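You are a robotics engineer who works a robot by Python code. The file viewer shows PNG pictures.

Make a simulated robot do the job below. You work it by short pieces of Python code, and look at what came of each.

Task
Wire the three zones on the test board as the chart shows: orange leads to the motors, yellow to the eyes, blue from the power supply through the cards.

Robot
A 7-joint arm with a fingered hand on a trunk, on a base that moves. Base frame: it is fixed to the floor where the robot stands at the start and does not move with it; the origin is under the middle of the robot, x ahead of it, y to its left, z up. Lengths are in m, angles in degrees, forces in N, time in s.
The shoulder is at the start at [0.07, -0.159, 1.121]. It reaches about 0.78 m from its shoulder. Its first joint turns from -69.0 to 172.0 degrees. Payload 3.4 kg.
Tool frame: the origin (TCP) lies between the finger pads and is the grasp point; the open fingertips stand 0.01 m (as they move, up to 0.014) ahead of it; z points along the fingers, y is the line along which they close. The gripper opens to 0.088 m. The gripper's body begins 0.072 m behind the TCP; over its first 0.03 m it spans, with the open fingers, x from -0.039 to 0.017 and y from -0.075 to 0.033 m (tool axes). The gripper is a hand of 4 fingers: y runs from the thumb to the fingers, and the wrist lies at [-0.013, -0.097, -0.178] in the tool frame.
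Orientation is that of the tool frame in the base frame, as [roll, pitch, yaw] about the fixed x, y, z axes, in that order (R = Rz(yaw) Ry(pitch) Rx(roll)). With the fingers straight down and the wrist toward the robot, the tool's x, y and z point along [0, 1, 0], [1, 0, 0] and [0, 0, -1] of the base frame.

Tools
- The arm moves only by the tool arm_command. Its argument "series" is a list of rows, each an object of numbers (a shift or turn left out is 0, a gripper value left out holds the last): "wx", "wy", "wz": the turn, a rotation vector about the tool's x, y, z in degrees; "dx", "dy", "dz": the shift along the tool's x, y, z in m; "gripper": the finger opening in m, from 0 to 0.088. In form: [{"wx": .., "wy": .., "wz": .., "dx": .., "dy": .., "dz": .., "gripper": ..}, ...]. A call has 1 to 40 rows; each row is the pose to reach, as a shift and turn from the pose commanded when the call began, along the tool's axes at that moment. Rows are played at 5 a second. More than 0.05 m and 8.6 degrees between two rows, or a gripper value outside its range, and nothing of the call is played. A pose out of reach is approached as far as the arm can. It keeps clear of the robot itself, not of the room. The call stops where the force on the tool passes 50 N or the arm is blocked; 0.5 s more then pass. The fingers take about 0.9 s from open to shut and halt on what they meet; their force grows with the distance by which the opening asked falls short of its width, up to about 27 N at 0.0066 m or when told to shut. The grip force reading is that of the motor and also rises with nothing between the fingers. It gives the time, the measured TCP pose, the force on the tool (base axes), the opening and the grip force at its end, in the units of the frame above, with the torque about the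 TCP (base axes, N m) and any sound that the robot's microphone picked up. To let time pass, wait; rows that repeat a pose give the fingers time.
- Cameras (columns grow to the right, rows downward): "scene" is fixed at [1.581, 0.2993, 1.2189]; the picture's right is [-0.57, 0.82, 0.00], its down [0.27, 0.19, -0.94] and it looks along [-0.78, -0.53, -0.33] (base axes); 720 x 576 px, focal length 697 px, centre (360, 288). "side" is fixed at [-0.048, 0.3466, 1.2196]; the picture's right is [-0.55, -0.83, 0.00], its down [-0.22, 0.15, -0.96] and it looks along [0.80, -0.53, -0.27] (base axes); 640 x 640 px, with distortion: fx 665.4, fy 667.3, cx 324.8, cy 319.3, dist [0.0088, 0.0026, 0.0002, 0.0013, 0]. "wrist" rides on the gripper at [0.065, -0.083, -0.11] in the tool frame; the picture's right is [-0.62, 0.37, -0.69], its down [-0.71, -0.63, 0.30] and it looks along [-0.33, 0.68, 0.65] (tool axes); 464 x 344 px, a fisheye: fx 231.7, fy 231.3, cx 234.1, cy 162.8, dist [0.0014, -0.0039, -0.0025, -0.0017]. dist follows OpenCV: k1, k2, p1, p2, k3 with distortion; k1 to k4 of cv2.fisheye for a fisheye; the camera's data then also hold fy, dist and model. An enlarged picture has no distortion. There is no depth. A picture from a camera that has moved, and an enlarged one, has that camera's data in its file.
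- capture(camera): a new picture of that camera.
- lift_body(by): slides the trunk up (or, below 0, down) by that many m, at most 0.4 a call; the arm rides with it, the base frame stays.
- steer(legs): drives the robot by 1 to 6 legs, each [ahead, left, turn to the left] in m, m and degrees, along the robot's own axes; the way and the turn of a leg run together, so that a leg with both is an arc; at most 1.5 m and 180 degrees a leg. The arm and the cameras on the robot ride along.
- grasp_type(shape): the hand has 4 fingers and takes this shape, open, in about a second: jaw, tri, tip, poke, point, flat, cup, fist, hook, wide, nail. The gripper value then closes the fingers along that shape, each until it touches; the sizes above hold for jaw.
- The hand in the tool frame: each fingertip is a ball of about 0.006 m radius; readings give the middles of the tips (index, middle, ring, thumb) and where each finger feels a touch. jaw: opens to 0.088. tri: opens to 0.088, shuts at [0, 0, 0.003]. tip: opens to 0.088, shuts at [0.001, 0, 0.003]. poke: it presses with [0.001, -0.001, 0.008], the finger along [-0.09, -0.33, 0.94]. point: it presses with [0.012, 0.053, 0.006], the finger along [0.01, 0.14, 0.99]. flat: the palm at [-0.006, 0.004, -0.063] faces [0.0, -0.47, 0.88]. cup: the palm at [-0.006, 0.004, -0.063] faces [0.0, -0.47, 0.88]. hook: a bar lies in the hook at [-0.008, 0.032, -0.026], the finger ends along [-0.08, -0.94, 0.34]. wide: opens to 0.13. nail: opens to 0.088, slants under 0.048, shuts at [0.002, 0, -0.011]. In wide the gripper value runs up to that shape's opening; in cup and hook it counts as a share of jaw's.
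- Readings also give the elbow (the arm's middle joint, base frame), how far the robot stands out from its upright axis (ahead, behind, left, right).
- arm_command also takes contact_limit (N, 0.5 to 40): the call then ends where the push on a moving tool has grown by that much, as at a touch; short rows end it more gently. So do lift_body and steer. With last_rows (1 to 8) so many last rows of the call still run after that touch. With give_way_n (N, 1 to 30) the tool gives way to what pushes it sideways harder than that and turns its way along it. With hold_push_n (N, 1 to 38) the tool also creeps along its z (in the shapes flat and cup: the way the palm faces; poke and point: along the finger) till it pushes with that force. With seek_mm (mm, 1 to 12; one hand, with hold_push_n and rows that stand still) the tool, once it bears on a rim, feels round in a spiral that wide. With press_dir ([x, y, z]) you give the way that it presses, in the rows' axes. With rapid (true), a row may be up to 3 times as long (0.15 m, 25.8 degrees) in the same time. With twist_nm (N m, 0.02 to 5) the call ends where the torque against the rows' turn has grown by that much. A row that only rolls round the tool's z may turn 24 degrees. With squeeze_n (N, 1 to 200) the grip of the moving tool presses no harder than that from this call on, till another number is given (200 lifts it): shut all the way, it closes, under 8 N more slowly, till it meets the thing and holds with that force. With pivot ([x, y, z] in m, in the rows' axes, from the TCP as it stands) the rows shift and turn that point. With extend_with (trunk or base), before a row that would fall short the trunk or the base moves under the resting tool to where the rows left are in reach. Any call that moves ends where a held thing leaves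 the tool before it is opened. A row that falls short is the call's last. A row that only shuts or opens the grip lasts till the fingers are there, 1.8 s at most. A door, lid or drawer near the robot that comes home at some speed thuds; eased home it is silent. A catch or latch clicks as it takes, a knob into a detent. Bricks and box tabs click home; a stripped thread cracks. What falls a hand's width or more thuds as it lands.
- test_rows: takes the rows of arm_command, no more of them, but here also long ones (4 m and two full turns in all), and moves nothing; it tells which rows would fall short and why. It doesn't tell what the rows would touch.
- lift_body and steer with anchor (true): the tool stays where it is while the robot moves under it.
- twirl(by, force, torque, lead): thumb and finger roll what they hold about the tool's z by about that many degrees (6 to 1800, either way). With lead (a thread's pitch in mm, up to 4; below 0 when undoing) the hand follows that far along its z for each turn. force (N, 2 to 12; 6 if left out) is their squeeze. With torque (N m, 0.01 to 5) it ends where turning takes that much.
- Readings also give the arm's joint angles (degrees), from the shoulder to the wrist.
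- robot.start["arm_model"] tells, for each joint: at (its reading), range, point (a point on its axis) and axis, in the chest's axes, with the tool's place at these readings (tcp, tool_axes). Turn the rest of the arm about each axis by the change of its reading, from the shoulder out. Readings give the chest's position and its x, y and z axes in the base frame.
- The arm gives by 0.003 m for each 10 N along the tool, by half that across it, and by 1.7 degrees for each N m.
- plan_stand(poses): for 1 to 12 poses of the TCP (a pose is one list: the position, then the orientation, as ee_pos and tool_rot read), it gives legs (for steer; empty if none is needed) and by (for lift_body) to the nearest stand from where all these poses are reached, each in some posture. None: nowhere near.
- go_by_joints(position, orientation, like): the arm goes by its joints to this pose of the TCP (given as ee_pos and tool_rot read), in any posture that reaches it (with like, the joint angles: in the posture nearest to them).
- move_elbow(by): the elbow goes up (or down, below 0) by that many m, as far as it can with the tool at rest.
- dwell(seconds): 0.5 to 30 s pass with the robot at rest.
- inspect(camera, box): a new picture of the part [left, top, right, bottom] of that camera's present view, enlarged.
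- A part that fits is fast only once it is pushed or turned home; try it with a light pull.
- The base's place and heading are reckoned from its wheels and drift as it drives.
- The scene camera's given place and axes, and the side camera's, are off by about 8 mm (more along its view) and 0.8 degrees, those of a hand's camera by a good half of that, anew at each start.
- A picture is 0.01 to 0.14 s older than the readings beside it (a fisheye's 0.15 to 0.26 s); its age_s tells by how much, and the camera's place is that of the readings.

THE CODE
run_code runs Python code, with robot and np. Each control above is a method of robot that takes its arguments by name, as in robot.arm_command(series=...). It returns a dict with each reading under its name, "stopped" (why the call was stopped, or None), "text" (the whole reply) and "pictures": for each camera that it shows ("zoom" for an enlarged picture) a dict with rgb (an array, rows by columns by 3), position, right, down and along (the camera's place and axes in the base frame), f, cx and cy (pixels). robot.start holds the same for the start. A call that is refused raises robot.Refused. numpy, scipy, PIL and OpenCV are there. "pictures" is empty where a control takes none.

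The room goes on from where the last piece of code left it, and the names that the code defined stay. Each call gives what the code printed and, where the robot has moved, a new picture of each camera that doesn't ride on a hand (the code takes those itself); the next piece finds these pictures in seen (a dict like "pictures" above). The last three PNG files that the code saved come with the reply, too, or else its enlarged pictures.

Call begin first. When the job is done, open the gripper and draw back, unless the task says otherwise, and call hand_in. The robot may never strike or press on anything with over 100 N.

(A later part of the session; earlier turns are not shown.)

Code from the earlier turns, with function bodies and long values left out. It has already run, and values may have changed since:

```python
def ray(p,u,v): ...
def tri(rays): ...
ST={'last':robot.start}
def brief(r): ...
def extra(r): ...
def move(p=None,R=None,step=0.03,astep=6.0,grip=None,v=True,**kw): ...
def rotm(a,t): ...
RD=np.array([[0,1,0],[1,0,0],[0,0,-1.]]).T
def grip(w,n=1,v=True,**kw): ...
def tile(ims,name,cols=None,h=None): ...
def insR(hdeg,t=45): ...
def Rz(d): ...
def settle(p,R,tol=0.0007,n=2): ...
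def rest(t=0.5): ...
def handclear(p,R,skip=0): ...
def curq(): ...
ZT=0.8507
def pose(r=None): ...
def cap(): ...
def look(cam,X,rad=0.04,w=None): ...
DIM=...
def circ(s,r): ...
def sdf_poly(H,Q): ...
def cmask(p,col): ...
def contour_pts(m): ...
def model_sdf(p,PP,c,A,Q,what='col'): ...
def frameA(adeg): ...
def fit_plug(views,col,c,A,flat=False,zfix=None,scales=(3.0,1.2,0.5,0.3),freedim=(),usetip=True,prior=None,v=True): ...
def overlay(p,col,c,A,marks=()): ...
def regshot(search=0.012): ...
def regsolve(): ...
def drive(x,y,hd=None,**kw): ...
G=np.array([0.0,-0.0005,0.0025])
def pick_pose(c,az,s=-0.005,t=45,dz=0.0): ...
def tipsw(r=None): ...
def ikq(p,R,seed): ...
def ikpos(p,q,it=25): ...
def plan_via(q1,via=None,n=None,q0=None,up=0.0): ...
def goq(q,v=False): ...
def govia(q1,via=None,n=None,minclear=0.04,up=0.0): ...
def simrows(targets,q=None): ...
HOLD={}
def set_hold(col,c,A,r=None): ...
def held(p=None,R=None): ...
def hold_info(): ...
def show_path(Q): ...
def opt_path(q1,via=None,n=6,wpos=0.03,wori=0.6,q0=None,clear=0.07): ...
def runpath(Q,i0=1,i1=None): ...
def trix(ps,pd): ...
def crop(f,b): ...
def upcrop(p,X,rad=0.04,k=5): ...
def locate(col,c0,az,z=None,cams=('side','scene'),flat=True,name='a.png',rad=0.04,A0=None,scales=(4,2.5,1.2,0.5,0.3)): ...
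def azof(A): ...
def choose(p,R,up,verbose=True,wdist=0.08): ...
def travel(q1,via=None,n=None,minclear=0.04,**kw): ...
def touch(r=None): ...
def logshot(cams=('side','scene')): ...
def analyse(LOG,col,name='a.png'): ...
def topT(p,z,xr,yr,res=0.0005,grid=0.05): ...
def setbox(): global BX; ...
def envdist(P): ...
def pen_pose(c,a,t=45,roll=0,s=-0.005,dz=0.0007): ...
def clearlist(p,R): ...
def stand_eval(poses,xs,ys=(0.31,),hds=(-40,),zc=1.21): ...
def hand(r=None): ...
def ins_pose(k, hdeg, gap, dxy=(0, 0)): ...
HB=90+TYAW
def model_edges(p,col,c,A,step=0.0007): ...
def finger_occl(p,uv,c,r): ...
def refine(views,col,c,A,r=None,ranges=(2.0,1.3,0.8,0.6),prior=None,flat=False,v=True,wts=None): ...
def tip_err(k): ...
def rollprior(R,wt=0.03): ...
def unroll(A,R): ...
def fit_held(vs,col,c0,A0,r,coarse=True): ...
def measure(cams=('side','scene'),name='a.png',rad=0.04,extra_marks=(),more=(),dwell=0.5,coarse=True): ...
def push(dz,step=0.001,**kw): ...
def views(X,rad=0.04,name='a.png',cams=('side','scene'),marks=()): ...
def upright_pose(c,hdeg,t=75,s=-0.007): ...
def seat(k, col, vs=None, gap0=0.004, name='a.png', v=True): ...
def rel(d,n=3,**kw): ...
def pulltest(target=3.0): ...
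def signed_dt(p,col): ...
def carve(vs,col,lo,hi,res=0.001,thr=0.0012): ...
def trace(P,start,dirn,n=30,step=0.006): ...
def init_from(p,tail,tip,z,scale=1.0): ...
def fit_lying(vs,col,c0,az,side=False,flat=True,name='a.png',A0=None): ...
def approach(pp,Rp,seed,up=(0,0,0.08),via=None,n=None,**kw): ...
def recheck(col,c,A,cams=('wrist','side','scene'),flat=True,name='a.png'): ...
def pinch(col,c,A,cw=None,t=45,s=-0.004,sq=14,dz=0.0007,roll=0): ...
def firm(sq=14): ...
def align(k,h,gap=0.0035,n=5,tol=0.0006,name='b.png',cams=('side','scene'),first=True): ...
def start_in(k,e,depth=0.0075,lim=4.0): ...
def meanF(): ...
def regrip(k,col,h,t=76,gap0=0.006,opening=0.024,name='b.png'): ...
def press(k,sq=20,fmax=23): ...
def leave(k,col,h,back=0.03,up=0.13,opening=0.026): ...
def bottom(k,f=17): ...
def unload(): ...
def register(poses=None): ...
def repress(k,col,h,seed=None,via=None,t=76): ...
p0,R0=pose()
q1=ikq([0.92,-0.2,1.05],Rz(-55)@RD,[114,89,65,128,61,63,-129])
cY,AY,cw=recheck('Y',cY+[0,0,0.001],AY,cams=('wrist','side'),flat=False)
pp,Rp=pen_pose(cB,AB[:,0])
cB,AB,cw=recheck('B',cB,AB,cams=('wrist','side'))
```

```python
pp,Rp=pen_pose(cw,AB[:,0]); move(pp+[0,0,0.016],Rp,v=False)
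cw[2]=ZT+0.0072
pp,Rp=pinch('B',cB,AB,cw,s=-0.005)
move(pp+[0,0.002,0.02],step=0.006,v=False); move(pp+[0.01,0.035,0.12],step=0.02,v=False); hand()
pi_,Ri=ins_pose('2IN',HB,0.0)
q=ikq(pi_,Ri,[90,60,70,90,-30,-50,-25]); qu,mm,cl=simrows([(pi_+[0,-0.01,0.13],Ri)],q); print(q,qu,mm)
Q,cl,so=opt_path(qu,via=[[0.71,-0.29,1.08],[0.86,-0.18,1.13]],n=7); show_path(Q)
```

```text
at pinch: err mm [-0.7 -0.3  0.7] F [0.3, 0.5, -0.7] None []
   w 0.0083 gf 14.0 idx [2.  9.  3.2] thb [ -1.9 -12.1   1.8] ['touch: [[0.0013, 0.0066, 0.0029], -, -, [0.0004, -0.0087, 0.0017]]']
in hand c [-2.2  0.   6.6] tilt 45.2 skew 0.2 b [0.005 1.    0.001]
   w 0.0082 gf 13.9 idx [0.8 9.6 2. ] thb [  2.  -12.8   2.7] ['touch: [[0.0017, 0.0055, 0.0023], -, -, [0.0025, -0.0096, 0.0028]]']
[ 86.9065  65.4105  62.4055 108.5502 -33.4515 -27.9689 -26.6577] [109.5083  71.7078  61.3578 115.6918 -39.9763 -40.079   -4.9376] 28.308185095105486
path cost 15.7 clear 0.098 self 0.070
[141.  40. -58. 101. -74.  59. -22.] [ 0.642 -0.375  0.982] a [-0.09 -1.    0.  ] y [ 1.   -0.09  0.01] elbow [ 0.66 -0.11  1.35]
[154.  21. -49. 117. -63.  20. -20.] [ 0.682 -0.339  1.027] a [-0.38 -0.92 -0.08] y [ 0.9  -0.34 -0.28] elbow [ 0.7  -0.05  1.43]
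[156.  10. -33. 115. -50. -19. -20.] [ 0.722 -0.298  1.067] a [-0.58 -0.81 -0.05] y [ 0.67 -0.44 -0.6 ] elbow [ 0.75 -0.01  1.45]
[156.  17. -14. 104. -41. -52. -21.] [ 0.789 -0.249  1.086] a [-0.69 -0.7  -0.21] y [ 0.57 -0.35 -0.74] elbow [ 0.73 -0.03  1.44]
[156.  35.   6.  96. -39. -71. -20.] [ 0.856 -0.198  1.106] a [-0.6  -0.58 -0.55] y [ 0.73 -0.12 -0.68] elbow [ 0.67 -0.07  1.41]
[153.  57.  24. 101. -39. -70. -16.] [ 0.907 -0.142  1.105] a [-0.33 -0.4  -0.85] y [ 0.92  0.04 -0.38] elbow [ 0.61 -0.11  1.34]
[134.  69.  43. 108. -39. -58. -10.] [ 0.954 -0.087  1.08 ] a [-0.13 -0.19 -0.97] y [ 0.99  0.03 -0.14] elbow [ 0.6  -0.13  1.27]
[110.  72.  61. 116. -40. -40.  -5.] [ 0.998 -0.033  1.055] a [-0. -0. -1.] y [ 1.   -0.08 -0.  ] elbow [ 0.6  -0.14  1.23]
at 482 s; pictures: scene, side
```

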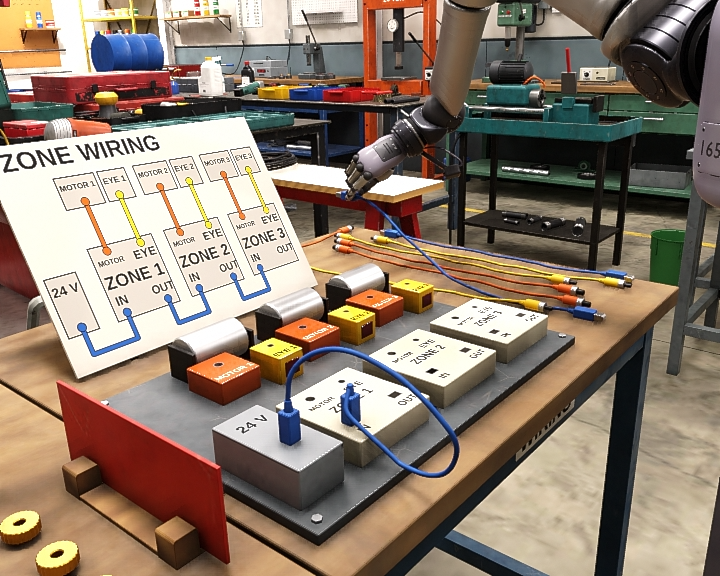

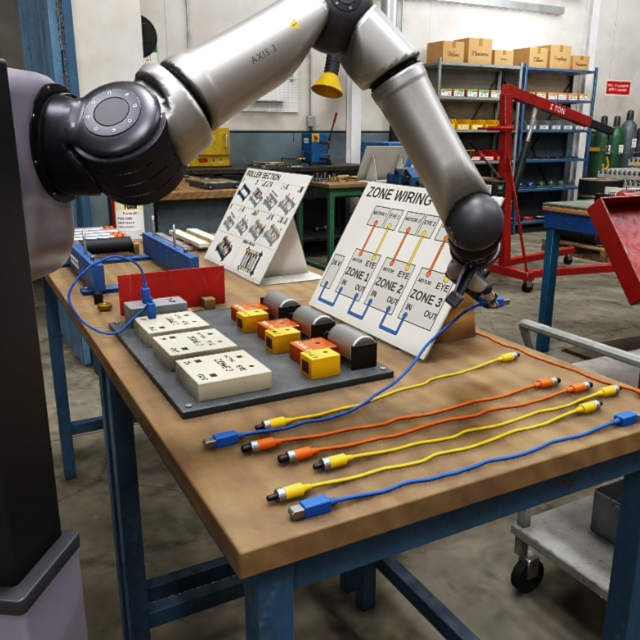

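```python
pi_,Ri=ins_pose('1OUT',HB,0.0)
q=ikq(pi_,Ri,[90,60,70,90,-30,-50,-25]); qu,mm,cl=simrows([(np.array([1.06,-0.06,1.15]),Ri)],q); print(q,qu,mm)
Q,cl,so=opt_path(qu,via=[[0.71,-0.29,1.08],[0.86,-0.18,1.14]],n=8)
if cl>0.05: runpath(Q); hand(); rest(1.0)
views([0.8,-0.02,0.9],0.12)
```

```text
[ 85.7404  52.3994  65.2728  96.4731 -28.9589 -28.4282 -25.5564] [118.3331  57.6602  64.4914  98.9721 -30.2894 -49.2834  -0.7952] 41.760091143934886
path cost 14.4 clear 0.100 self 0.069
t=492.5 pos [1.0576, -0.0591, 1.1481] rot [-179.6, -44.9, 85.1] F [-0.7, 0.4, -0.2] T [0.01, 0.0, 0.02] w 0.0083 gf 14.3 stop None
  q [121.1, 56.8, 60.6, 99.4, -27.6, -48.1, -2.7]
   w 0.0083 gf 14.3 idx [0.7 6.1 2.7] thb [ -0.7 -10.3   2.1] ['touch: [[0.0009, 0.0053, 0.0027], -, -, [-0.0014, -0.0098, 0.0022]]']
at 494 s; pictures: scene, side, a.png
```

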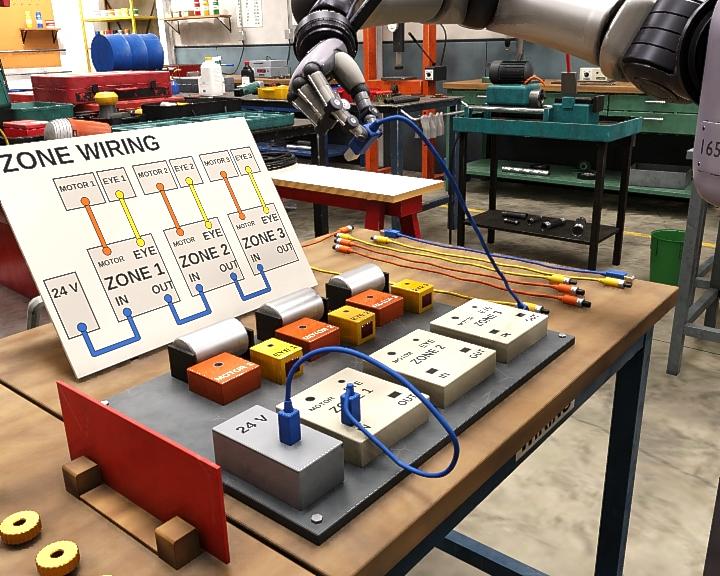

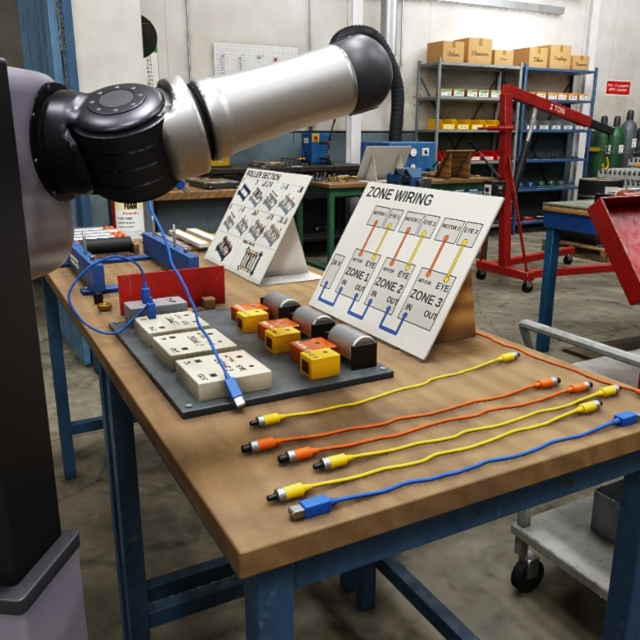

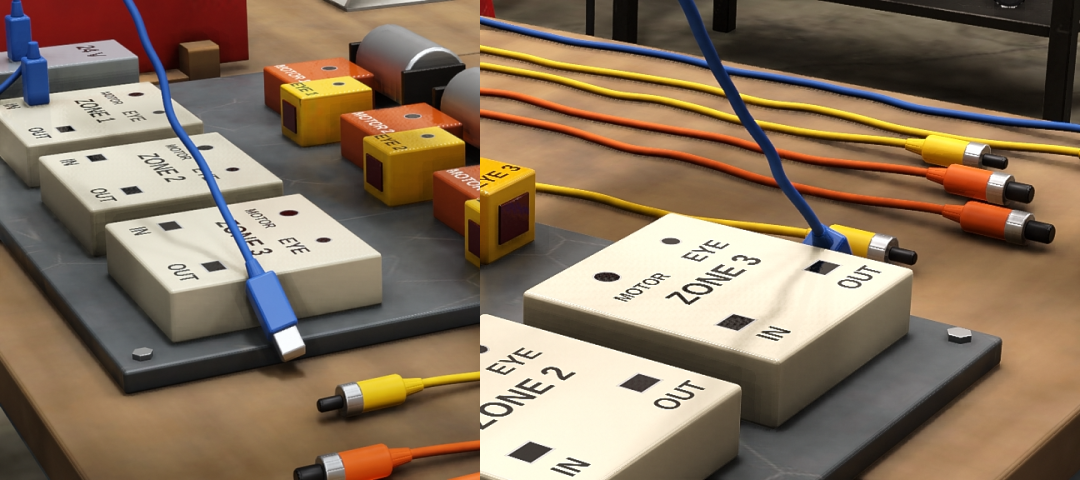

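```python
p0,R0=pose(); move(p0+[-0.025,0,0.008],step=0.008,v=False); rest()
def measure_wide(tilts=(-10,5,20,35,50),cams=('side','scene'),name='a.png'):
    p,R=pose(); col=HOLD['col']; c0,A0=held(); w=cap() if 'wrist' in cams else None
    vs=[look(k,c0,0.045,w) for k in cams]; a=HOLD['A'][:,0]; t0=np.degrees(np.arctan2(a[2],-a[0])); res=[]; r=ST['last']
    hard=rollprior(R,0.1) if col=='B' else None
    for t in tilts:
        M=rotm(np.array([0,1.,0]),np.radians(t-t0)); c=p+R@(G+M@(HOLD['c']-G)); A=R@M@HOLD['A']
        c,A=fit_plug(vs,col,c,A,prior=hard,scales=(3,1.2,0.5),v=False); c,A=refine(vs,col,c,A,r,prior=hard,ranges=(1.3,0.7),v=False); res.append((ST['score'],c,A))
    print([x[0] for x in res]); _,c,A=max(res,key=lambda x:x[0]); c,A=fit_held(vs,col,c,A,r,coarse=False)
    set_hold(col,c,A); hold_info(); hand(); ST['vs']=vs
    if name: tile([overlay(p_,col,c,A) for p_ in vs],name,h=440)
    return c,A
measure_wide(cams=('wrist','scene'))
```

```text
[np.int64(70), np.int64(64), np.int64(65), np.int64(65), np.int64(78)]
refine c [ 1.0305 -0.055   1.1499] a [-0.9072 -0.0717 -0.4145] az -175.5 baz -37.6 ['48/52', '38/42']
in hand c [-3.4 -3.8  7.5] tilt 25.1 skew -63.8 b [-0.802  0.441  0.403]
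   w 0.0076 gf 13.4 idx [0.8 7.2 2.5] thb [ -1.2 -11.4   2.5] ['touch: [[0.0001, 0.0052, 0.0028], -, -, [-0.0014, -0.0105, 0.0022]]']
at 499 s; pictures: scene, side, a.png
```

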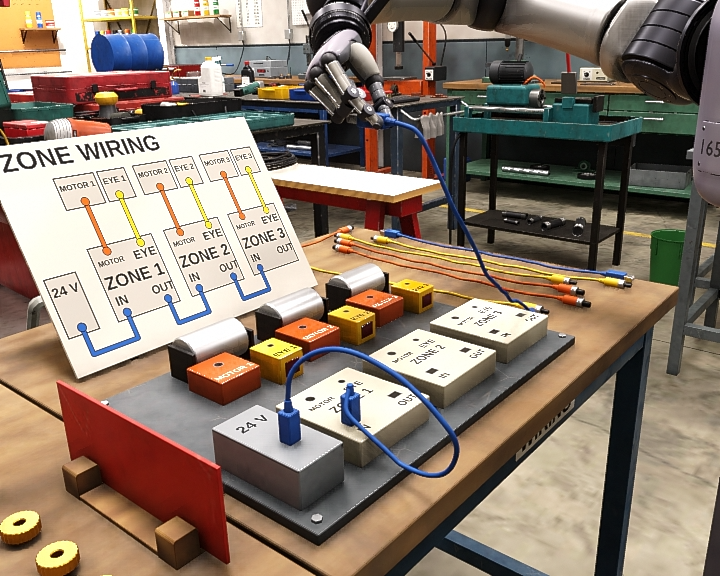

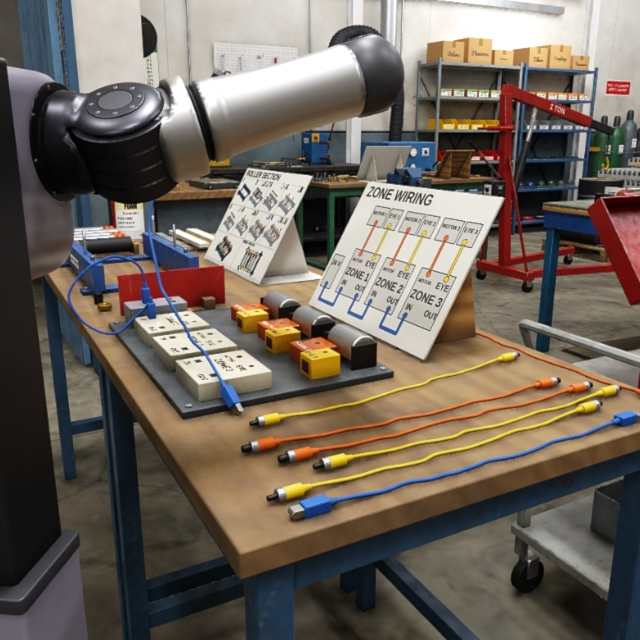

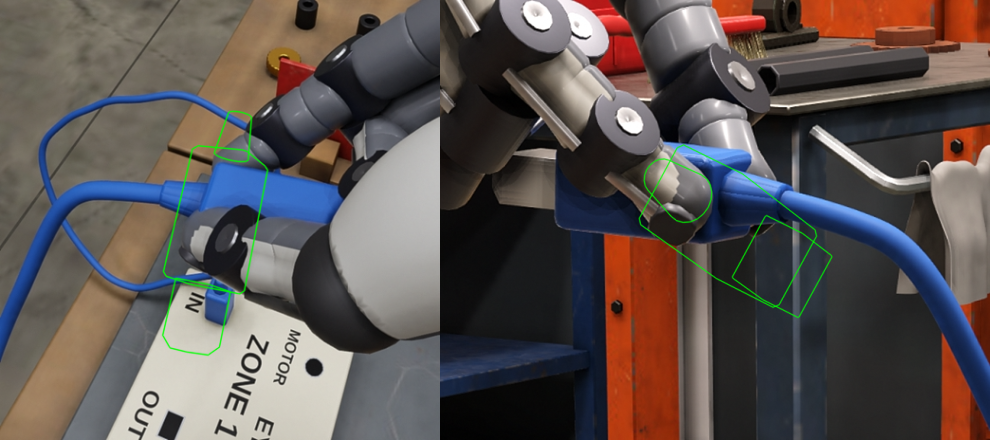

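```python
M=rotm(np.array([0,1.,0]),np.radians(-90))
HOLD['A']=M@np.array([[-0.7071,0,0.7071],[0,1,0],[-0.7071,0,-0.7071]]).T; HOLD['c']=G+np.array([0,-0.0015,0])+HOLD['A'][:,0]*0.007; hold_info()
p0,R0=pose(); print(simrows([([1.0,-0.07,1.24],R0),([1.08,-0.08,1.22],R0)]))
move([1.0,-0.07,1.22],R0,step=0.012,v=False); move([1.01,-0.07,1.255],R0,step=0.008,v=False); hand(); v1=views([0.82,-0.02,0.92],0.1,name=None)
move([1.08,-0.08,1.225],R0,step=0.008,v=False); hand(); v2=views([0.82,-0.02,0.92],0.1,name=None)
tile(v1+v2,'a.png',h=380)
```

```text
in hand c [-4.9 -2.  -2.4] tilt -45.0 skew 0.0 b [0. 1. 0.]
(array([124.8839,  50.3037,  63.5404,  86.1721, -23.2158, -57.8692,  -0.7321]), np.float64(35.22754749506393), np.float64(0.26339904629445104))
   w 0.0072 gf 14.2 idx [3.4 7.2 3.2] thb [-0.6 -9.6  2.4] ['touch: [[0.0024, 0.0038, 0.003], -, [-0.0204, 0.0118, -0.0277], [-0.0009, -0.0101, 0.0022]]']
   w 0.0059 gf 14.4 idx [1.  7.4 3.2] thb [ 1.5 -9.   1.8] ['touch: [[0.0008, 0.0077, 0.0031], -, [-0.022, 0.0076, -0.0273], [0.0025, -0.0081, 0.0017]]']
at 508 s; pictures: scene, side, a.png
```

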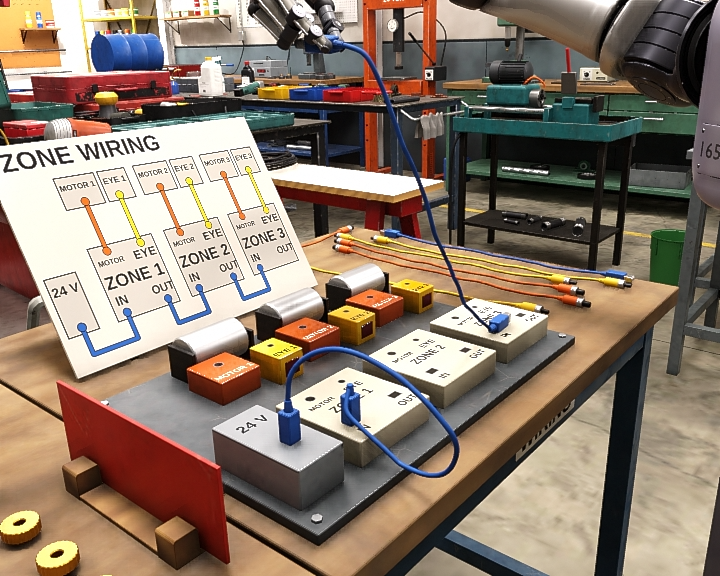

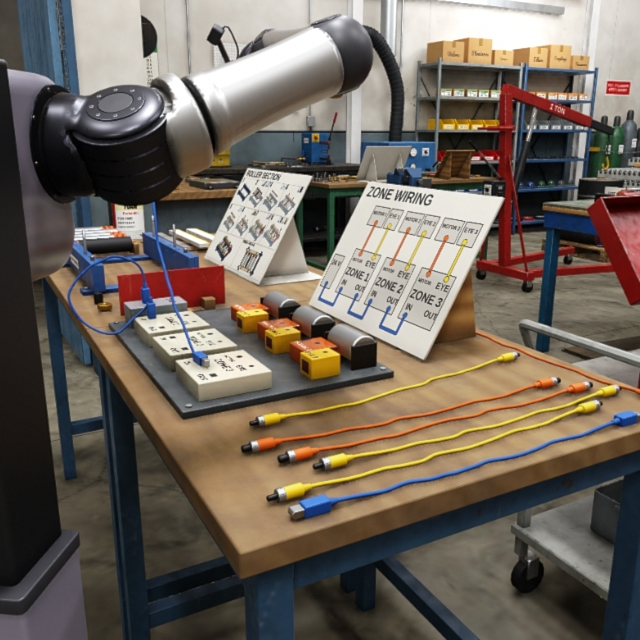

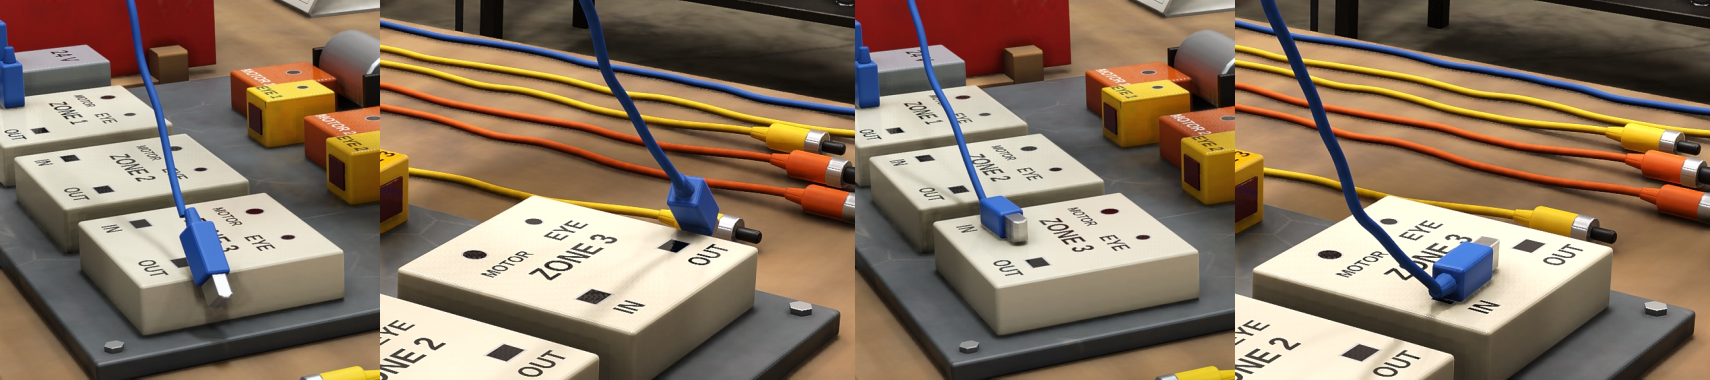

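```python
move([1.08,-0.075,1.10],R0,step=0.03,v=False); move([1.06,-0.05,0.935],R0,step=0.022,v=False); hand()
measure_wide(tilts=(-55,-45,-35),cams=('side','scene'))
```

```text
w 0.0071 gf 13.3 idx [4.4 5.1 3.2] thb [  1.4 -10.3   2.2] ['touch: [[0.003, 0.0051, 0.0026], -, -, [0.0022, -0.0093, 0.0022]]']
[np.int64(120), np.int64(119), np.int64(120)]
refine c [ 1.0558 -0.0558  0.9351] a [ 0.021  -0.9986 -0.0478] az -88.8 baz 1.1 ['96/98', '38/40']
in hand c [-6.6 -1.1 -6.4] tilt -42.3 skew 6.1 b [0.097 0.994 0.051]
   w 0.0071 gf 13.3 idx [4.4 5.1 3.2] thb [  1.4 -10.3   2.2] ['touch: [[0.003, 0.0051, 0.0026], -, -, [0.0022, -0.0093, 0.0022]]']
at 511 s; pictures: scene, side, a.png
```

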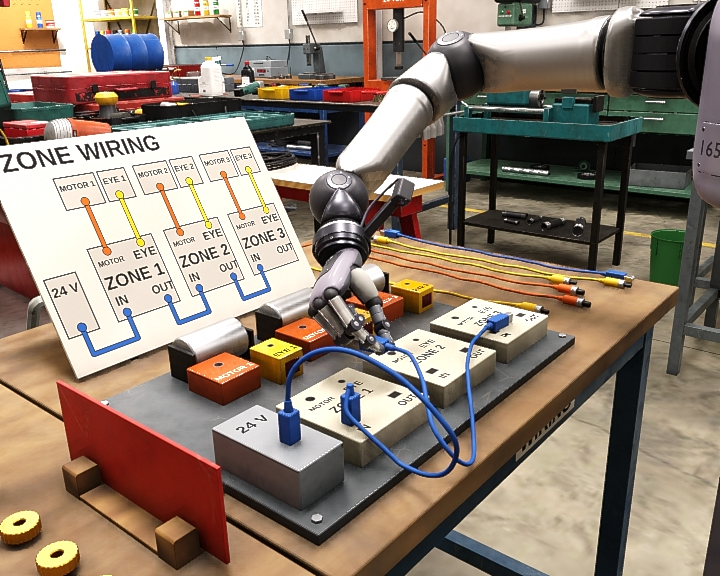

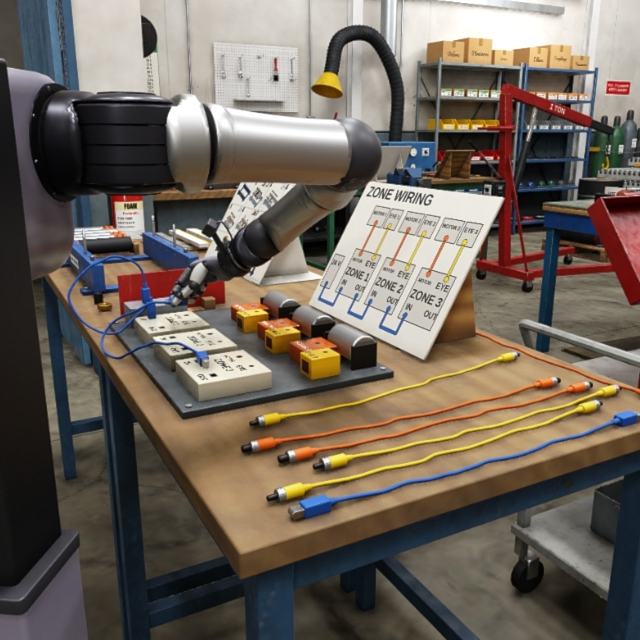

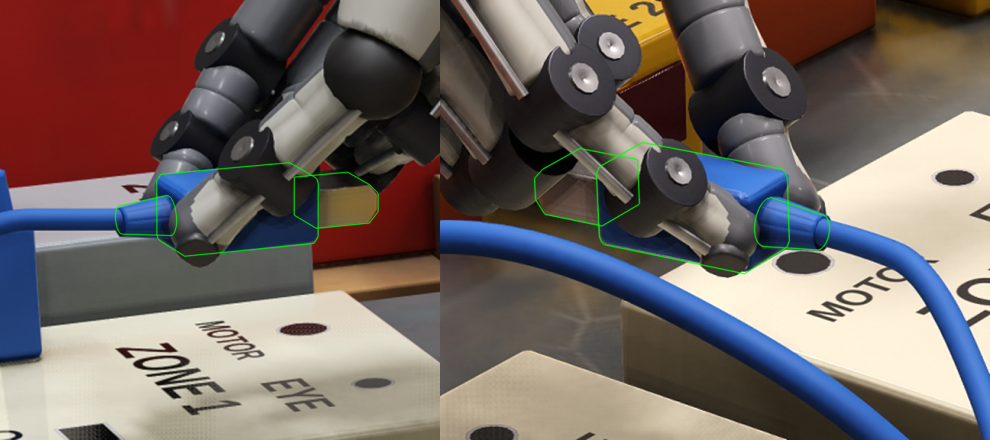

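```python
def about_G(g,R): return np.array(g)-R@G,R
p0,R0=pose(); g=np.array([1.060,-0.052,0.8907+0.0125])
def Rt(t): return insR(HB,t)   # t=45: insertion tilt, 90: upright, 135: picking tilt toward -y
path=[about_G(g+[0,0,0.012],Rt(55)),about_G(g,Rt(65)),about_G(g,Rt(90)),about_G(g-[0,0,0.002],Rt(115)),about_G(g-[0,0,0.004],Rt(135))]
print(simrows(path)); print([handclear(*x,2) for x in path])
for p,R in path:
    r=move(p,R,step=0.006,astep=4,v=False,contact_limit=4); hand()
    if r['stopped'] or 'out of reach' in r['text']: brief(r); extra(r); break
rest(); views(g,0.05,cams=('wrist','side','scene'))
```

```text
(array([124.4977, -23.    ,  16.6677, 119.1574,  38.0307,  54.5976, -60.9952]), -1, np.float64(0.013586842389615736))
[(np.float64(0.029973904142169633), 5), (np.float64(0.019550078830368668), 5), (np.float64(0.0211793885236013), 5), (np.float64(0.017564364402855567), 5), (np.float64(0.011874368670764532), 2)]
   w 0.0063 gf 14.0 idx [1.2 5.7 2.9] thb [ 7.9 -8.2  0.8] ['touch: [[0.0006, 0.0057, 0.0026], -, -, [0.0072, -0.0072, 0.0022]]']
   w 0.0063 gf 14.1 idx [2.9 6.7 2.8] thb [-0.9 -9.4  1.8] ['touch: [[0.0028, 0.0056, 0.0027], -, -, [-0.0009, -0.0076, 0.0018]]']
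   w 0.0064 gf 14.1 idx [2.9 6.7 2.8] thb [ 4.1 -9.2  1.7] ['touch: [[0.003, 0.0061, 0.0026], -, -, [0.0046, -0.0082, 0.0016]]']
   w 0.0068 gf 14.0 idx [2.9 6.7 2.8] thb [ 2.2 -8.6  1.6] ['touch: [[0.003, 0.0059, 0.0023], -, -, [0.0019, -0.0092, 0.0013]]']
   w 0.0067 gf 14.3 idx [2.9 6.7 2.8] thb [  1.7 -11.4   1.7] ['touch: [[0.0026, 0.0049, 0.003], -, -, [0.0027, -0.0091, 0.0018]]']
at 522 s; pictures: scene, side, a.png
```

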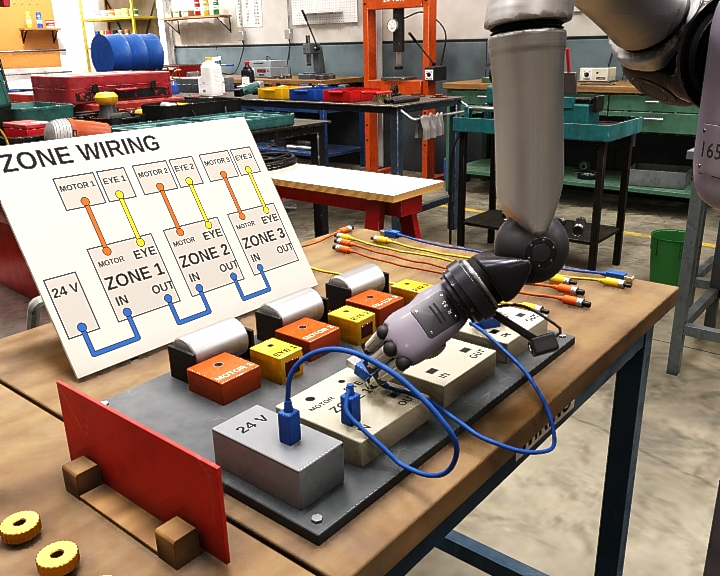

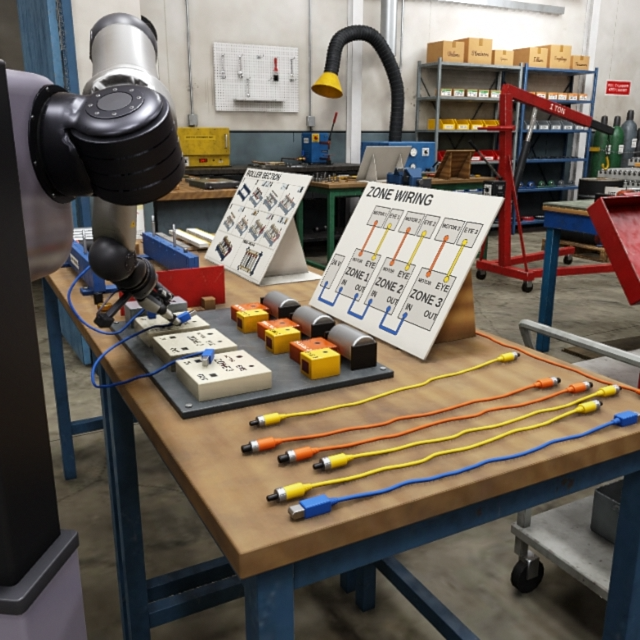

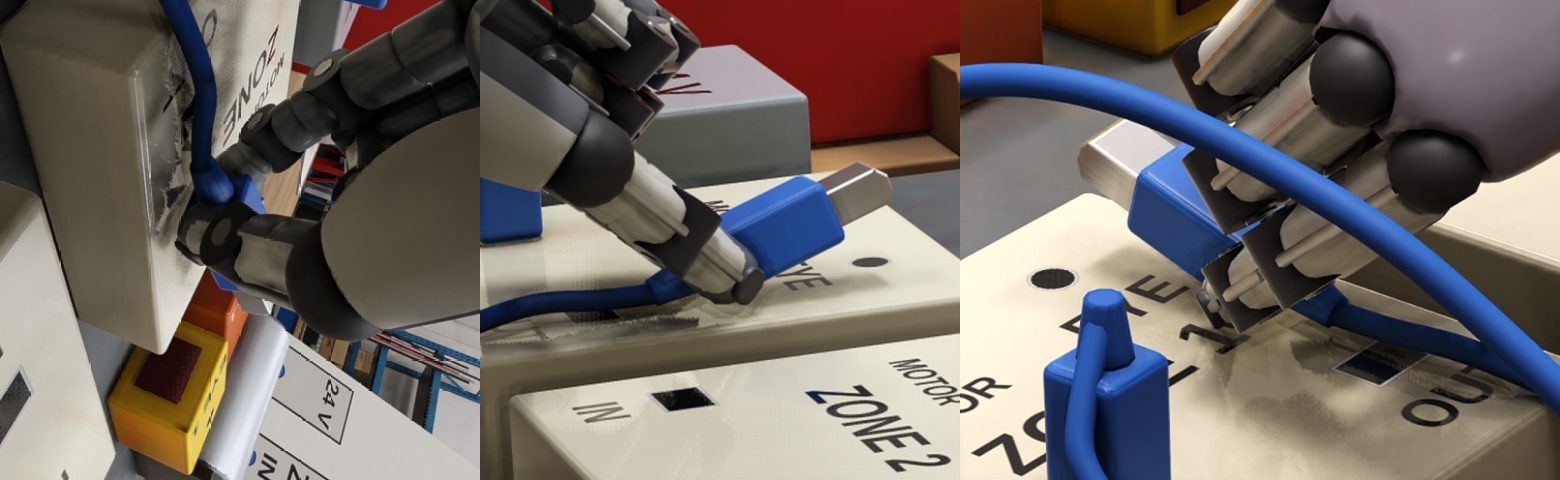

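```python
grip(0.026,n=3,v=False); HOLD.clear(); rest(1.0); print(curq())
cP,AP,cw=recheck('B',np.array([1.058,-0.064,0.898]),frameA(-90))
```

```text
[122.8 -18.4  19.7 119.   37.9  57.9 -67.5]
refine c [ 1.0536 -0.0595  0.8993] a [-0.3666 -0.9304  0.    ] az -111.5 baz -21.5 ['44/69', '121/150', '53/80']
moved mm [-4.4  4.5  1.3] wrist offset [ 0.9 -0.3 -0. ]
at 525 s; pictures: scene, side, a.png
```

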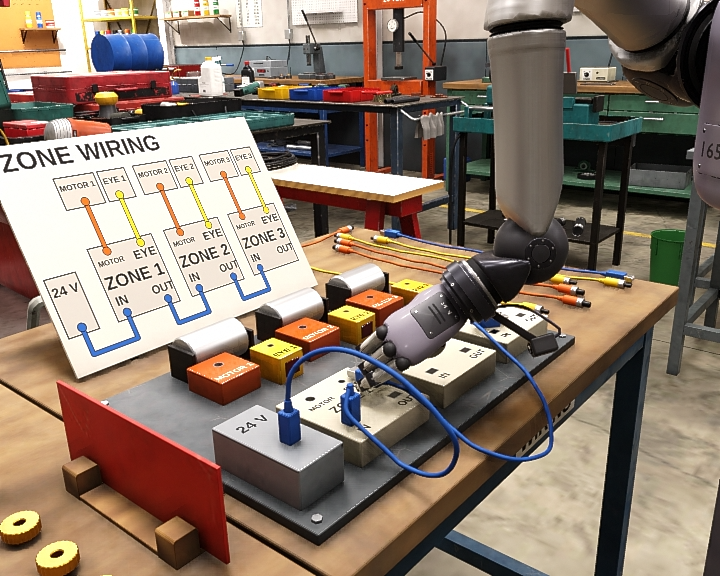

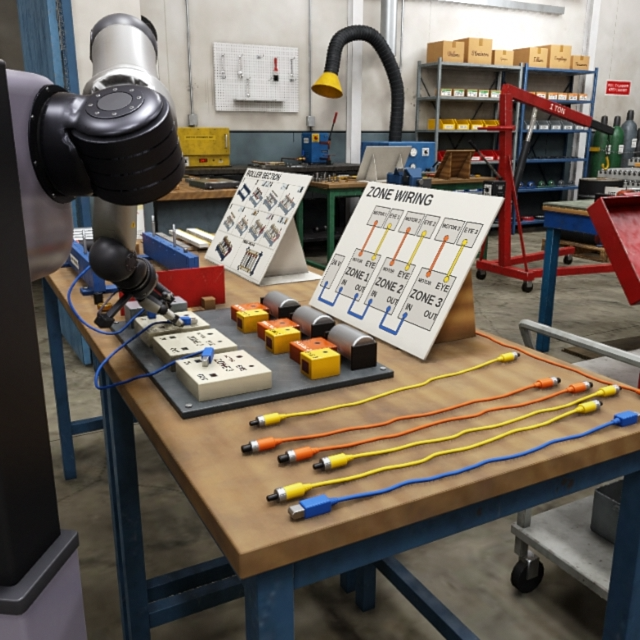

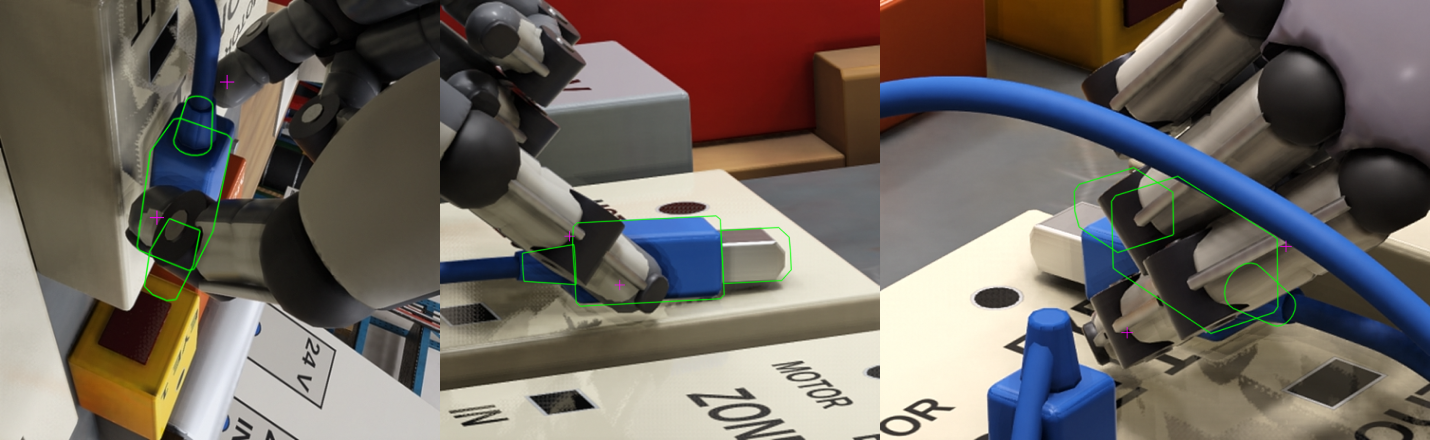

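```python
vs=views(np.array([1.058,-0.064,0.906]),0.045,cams=('wrist','side','scene'),name=None)
best=[]
for az in (-100,-94,-88):
  for dx in (-0.002,0.002,0.005):
    c,A=refine(vs,'B',np.array([1.058+dx,-0.063,0.898]),frameA(az),ST['last'],flat=True,prior=lambda cc,AA:np.full(30,(cc[2]-0.898)*300),v=False); best.append((ST['score'],c,A))
best.sort(key=lambda x:-x[0]); print([(int(s),c.round(4).tolist(),round(azof(A),1)) for s,c,A in best[:4]])
_,cP,AP=best[0]
tile([overlay(p,'B',cP,AP,tipsw()[[0,3]]) for p in vs],'a.png',h=440)
```

```text
[(194, [1.0602, -0.0636, 0.8973], np.float64(-108.9)), (183, [1.0619, -0.0618, 0.8973], np.float64(-104.7)), (154, [1.0606, -0.0629, 0.8977], np.float64(-101.5)), (147, [1.0565, -0.0617, 0.8984], np.float64(-100.5))]
at 525 s; pictures: a.png
```

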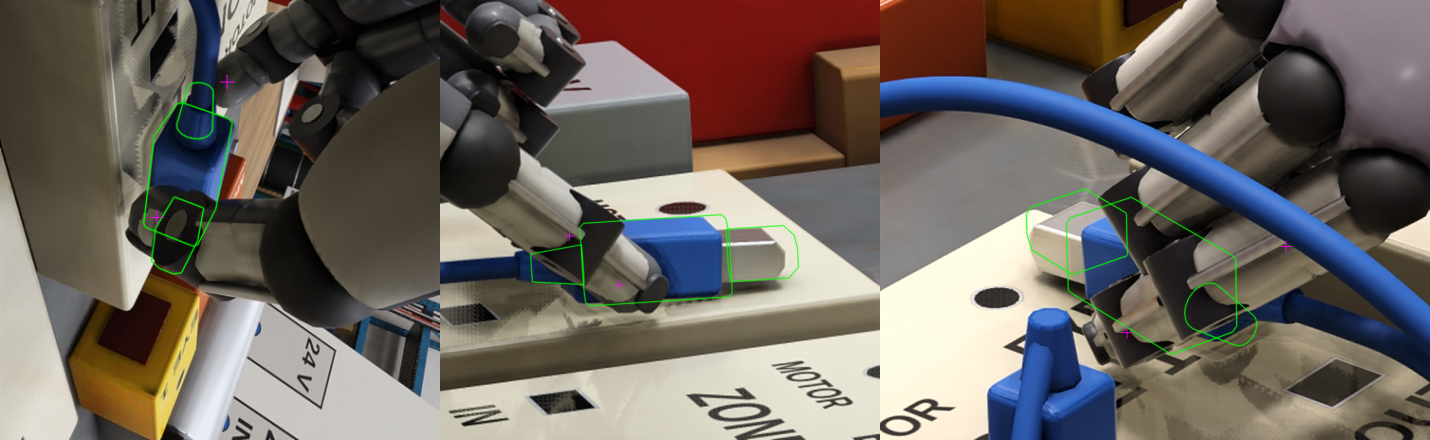

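```python
def tilepix(vs,h,X,Y):
    x0=0
    for p in vs:
        s=h/p['rgb'].shape[0]; wd=int(round(p['rgb'].shape[1]*s))
        if X<x0+wd: return ray(p,(X-x0)/s,Y/s)
        x0+=wd
def manual(vs,h,tips,tails,col):
    d=DIM[col]; T,e1=tri([tilepix(vs,h,*q) for q in tips]); B,e2=tri([tilepix(vs,h,*q) for q in tails])
    a=(T-B)/np.linalg.norm(T-B); L=np.linalg.norm(T-B); c=(T+B)/2+a*(d['rl']-d['tl'])/2
    b=np.cross([0,0,1.],a); b/=np.linalg.norm(b); A=np.array([a,b,np.cross(a,b)]).T
    print('manual c',c,'a',a,'az %.1f len %.4f miss'%(azof(A),L),np.round([max(e1),max(e2)],4)); return c,A
cP,AP=manual(vs,440,[(783,254),(1039,252)],[(520,266),(1286,306)],'B')
cP,AP=refine(vs,'B',cP,frameA(azof(AP)),ST['last'],flat=True,ranges=(0.8,0.6))
tile([overlay(p,'B',cP,AP,tipsw()[[0,3]]) for p in vs],'a.png',h=440)
```

```text
manual c [ 1.0599 -0.0608  0.8972] a [-0.0878 -0.9908 -0.103 ] az -95.1 len 0.0532 miss [0.0011 0.0001]
refine c [ 1.06   -0.0605  0.8974] a [-0.1197 -0.9928  0.    ] az -96.9 baz -6.9 ['31/51', '84/116', '63/85']
at 525 s; pictures: a.png
```

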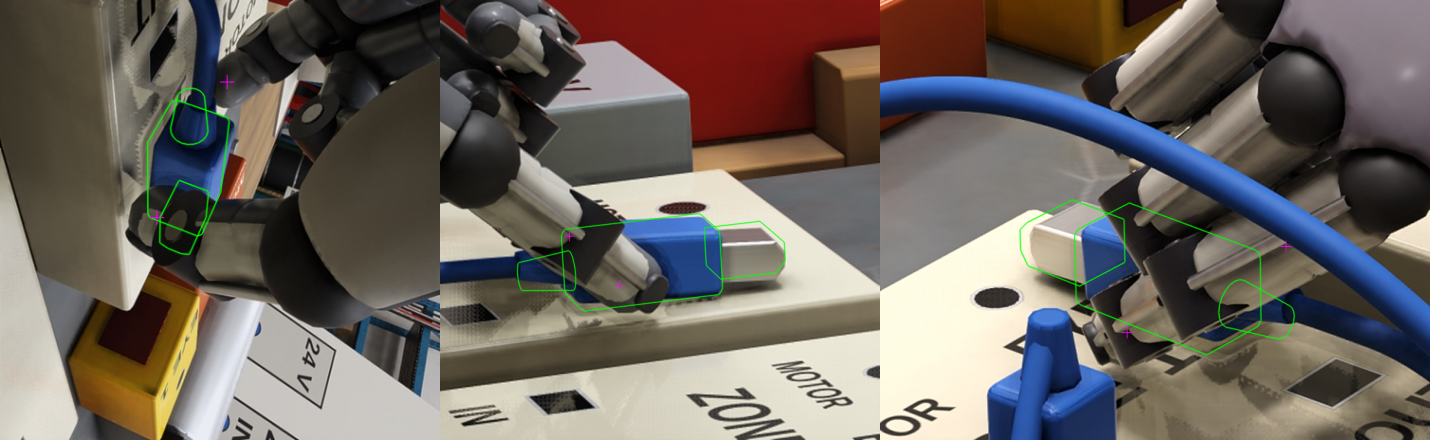

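```python
cP=np.array([1.059,-0.0607,0.8980]); AP=Rz(-98)@rotm(np.array([0,1.,0]),np.radians(2))
pp,Rp=pinch('B',cP,AP,t=47,s=-0.003,sq=20)
r=move(pp+[0,-0.01,0.035],step=0.008,v=False); extra(r); hand(); print(curq())
pi_,Ri=ins_pose('1OUT',HB,0.02)
print(simrows([(pi_,Ri)]))
q=ikq(pi_,Ri,[90,45,55,100,-15,-30,-40]); Q,cl,so=opt_path(q,n=4,wpos=0.008,wori=0.15,clear=0.02); show_path(Q)
```

```text
at pinch: err mm [1.4 0.8 1.3] F [-0.1, -0.2, -0.6] None []
z 0.9009 F [-0.28, 0.49, -0.22] gf 0.1 tips [[-0.1, 19.0, 2.9], [1.1, -20.4, 2.0]] 
   w 0.0103 gf 20.1 idx [1.6 9.7 2.8] thb [  0.8 -10.7   2. ] ['touch: [[0.0003, 0.0068, 0.0031], -, -, [-0.0005, -0.0076, 0.0027]]']
in hand c [-3.2 -0.9  7.3] tilt 47.1 skew 0.1 b [0.004 1.    0.002]
   > touch: [[0.0009, 0.0063, 0.0029], -, -, [-0.0003, -0.0082, 0.002]]
   > joints allow a turn about the tool's z of: [300.0, -40.0]
   w 0.0108 gf 20.0 idx [1.6 9.7 2.8] thb [  0.8 -10.7   2. ] ['touch: [[0.0009, 0.0063, 0.0029], -, -, [-0.0003, -0.0082, 0.002]]']
[125.7  -7.3  24.4 120.7  40.6  60.1 -78. ]
(array([115.0805,  35.5015,  25.6068,  99.8076,  35.2045, -28.3256, -72.2132]), np.float64(19.954692734581453), np.float64(0.03068594418285614))
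path cost 5.6 clear 0.028 self 0.127
[126.  -7.  24. 121.  41.  60. -78.] [ 1.063 -0.068  0.936] a [-0.14 -0.99 -0.03] y [ 0.99 -0.14  0.  ] elbow [0.9  0.01 1.35]
[131.   6.  22. 123.  29.  38. -69.] [ 1.064 -0.058  0.938] a [-0.1  -0.9  -0.41] y [ 0.99 -0.12  0.01] elbow [ 0.85 -0.03  1.37]
[130.  21.  21. 119.  14.  16. -59.] [ 1.065 -0.048  0.941] a [-0.05 -0.68 -0.73] y [ 0.99 -0.1   0.02] elbow [ 0.8  -0.08  1.36]
[120.  38.  29. 110.  -2.  -6. -46.] [ 1.066 -0.038  0.943] a [-0.01 -0.35 -0.94] y [ 1.   -0.09  0.02] elbow [ 0.75 -0.13  1.3 ]
[ 99.  50.  51. 100. -16. -25. -33.] [ 1.066 -0.028  0.946] a [-0. -0. -1.] y [ 1.   -0.08 -0.  ] elbow [ 0.71 -0.15  1.22]
at 532 s; pictures: scene, side
```

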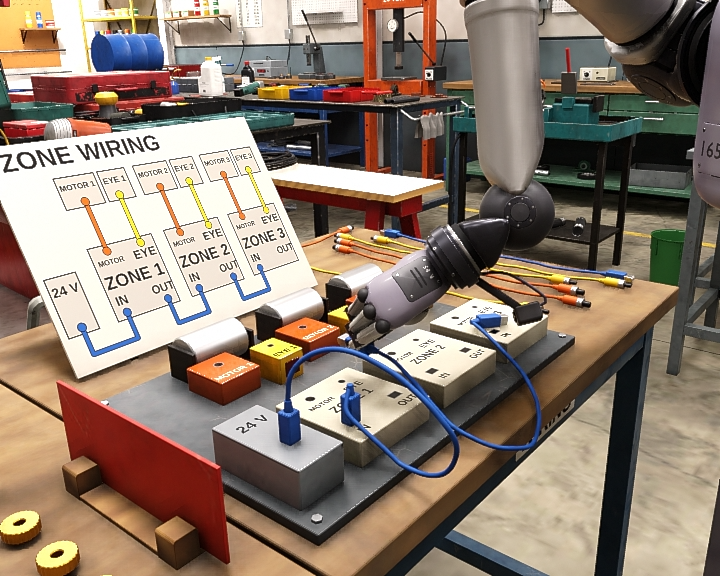

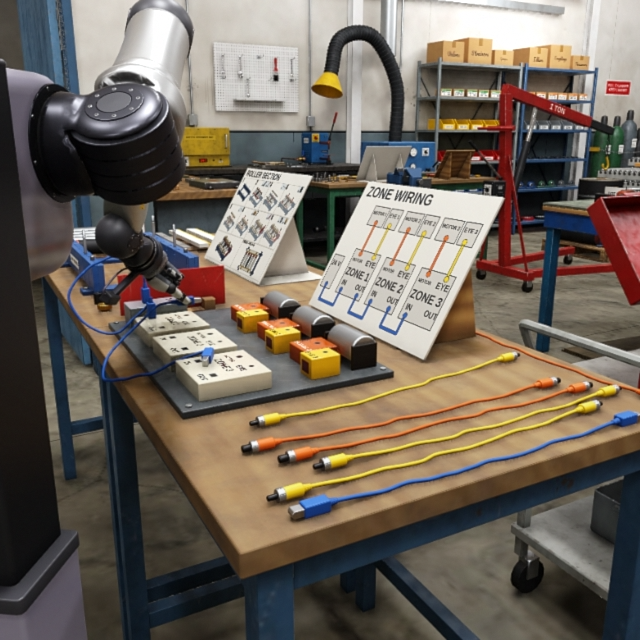

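```python
def start_in(k,e,depth=0.0075,lim=4.0):
    z0=pose()[0][2]
    r=push(e[2]+0.004,step=0.0008,contact_limit=lim)
    for i in range(5):
        d=z0-pose()[0][2]-e[2]; F=meanF()
        T=np.array(ST['last']['fingertips']); bend=(T[0,0]+T[3,0])/2-0.001
        if d-bend*0.7>depth or F[2]>5.0 or (bend>0.0045 and F[2]>3): break
        rel([0,0,-0.002],n=3)
    d=z0-pose()[0][2]-e[2]; T=np.array(ST['last']['fingertips']); d-=max(0,(T[0,0]+T[3,0])/2-0.001)*0.7
    print('estimated depth mm %.1f'%(d*1000)); return d
runpath(Q); hand()
measure_wide(tilts=(25,36,47),name='c.png')
a=HOLD['A'][:,0]; tilt=np.degrees(np.arctan2(a[2],-a[0]))
if 30<tilt<58:
    e=align('1OUT',HB)
    if e is not None:
        d=start_in('1OUT',e); seat('1OUT','B',gap0=0.0134-d+0.001)
```

```text
t=538.3 pos [1.0622, -0.0294, 0.9465] rot [180.0, -42.8, 85.2] F [0.5, -0.8, -0.4] T [0.02, 0.0, -0.04] w 0.0101 gf 20.7 stop None
  q [97.6, 49.9, 52.8, 99.1, -17.5, -25.1, -32.2]
   w 0.0101 gf 20.7 idx [1.6 9.7 2.8] thb [  1.1 -11.1   1.2] ['touch: [[0.0013, 0.0071, 0.0034], -, -, [0.0004, -0.0079, 0.0017]]']
[np.int64(105), np.int64(317), np.int64(317)]
refine c [ 1.0652 -0.0271  0.9457] a [-0.0707 -0.0314 -0.997 ] az -156.1 baz -2.8 ['146/183', '141/148']
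in hand c [0.5 1.1 1.5] tilt 45.1 skew -3.9 b [-0.02   0.997  0.075]
   w 0.0101 gf 20.7 idx [1.6 9.7 2.8] thb [  1.1 -11.1   1.2] ['touch: [[0.0013, 0.0071, 0.0034], -, -, [0.0004, -0.0079, 0.0017]]']
 -6.3 ['152/180', '130/145'] tip-socket mm [-0.   0.6  4.1] lean deg [-0.1 -0.2] yaw err -1.7
in hand c [ 1.2 -0.3 -0. ] tilt 44.7 skew -3.9 b [-0.042  0.998  0.054]
   w 0.0102 gf 19.9 idx [1.6 9.7 2.8] thb [  1.1 -11.1   1.2] ['touch: [[0.001, 0.0073, 0.0031], -, -, [0.0008, -0.0087, 0.0022]]']
dz -7.3 F [-0.4, 0.3, 1.7] stop None
   w 0.0099 gf 20.3 idx [1.6 9.7 2.8] thb [  1.1 -11.1   1.2] ['touch: [[0.0007, 0.0067, 0.0027], -, -, [0.0006, -0.0084, 0.0018]]']
z 0.9132 F [-0.73, 0.17, 2.63] gf 19.8 tips [[1.7, 9.4, 3.3], [0.0, -12.0, 2.3]] 
z 0.9100 F [-0.78, -0.46, 2.98] gf 20.1 tips [[1.7, 9.4, 3.3], [0.0, -12.0, 2.3]] 
estimated depth mm 7.7
seat 1OUT gap mm [-0.4  0.2  7.4] lean [ 1.3 -0.2] score 246
at 545 s; pictures: scene, side, c.png, b.png, a.png
```

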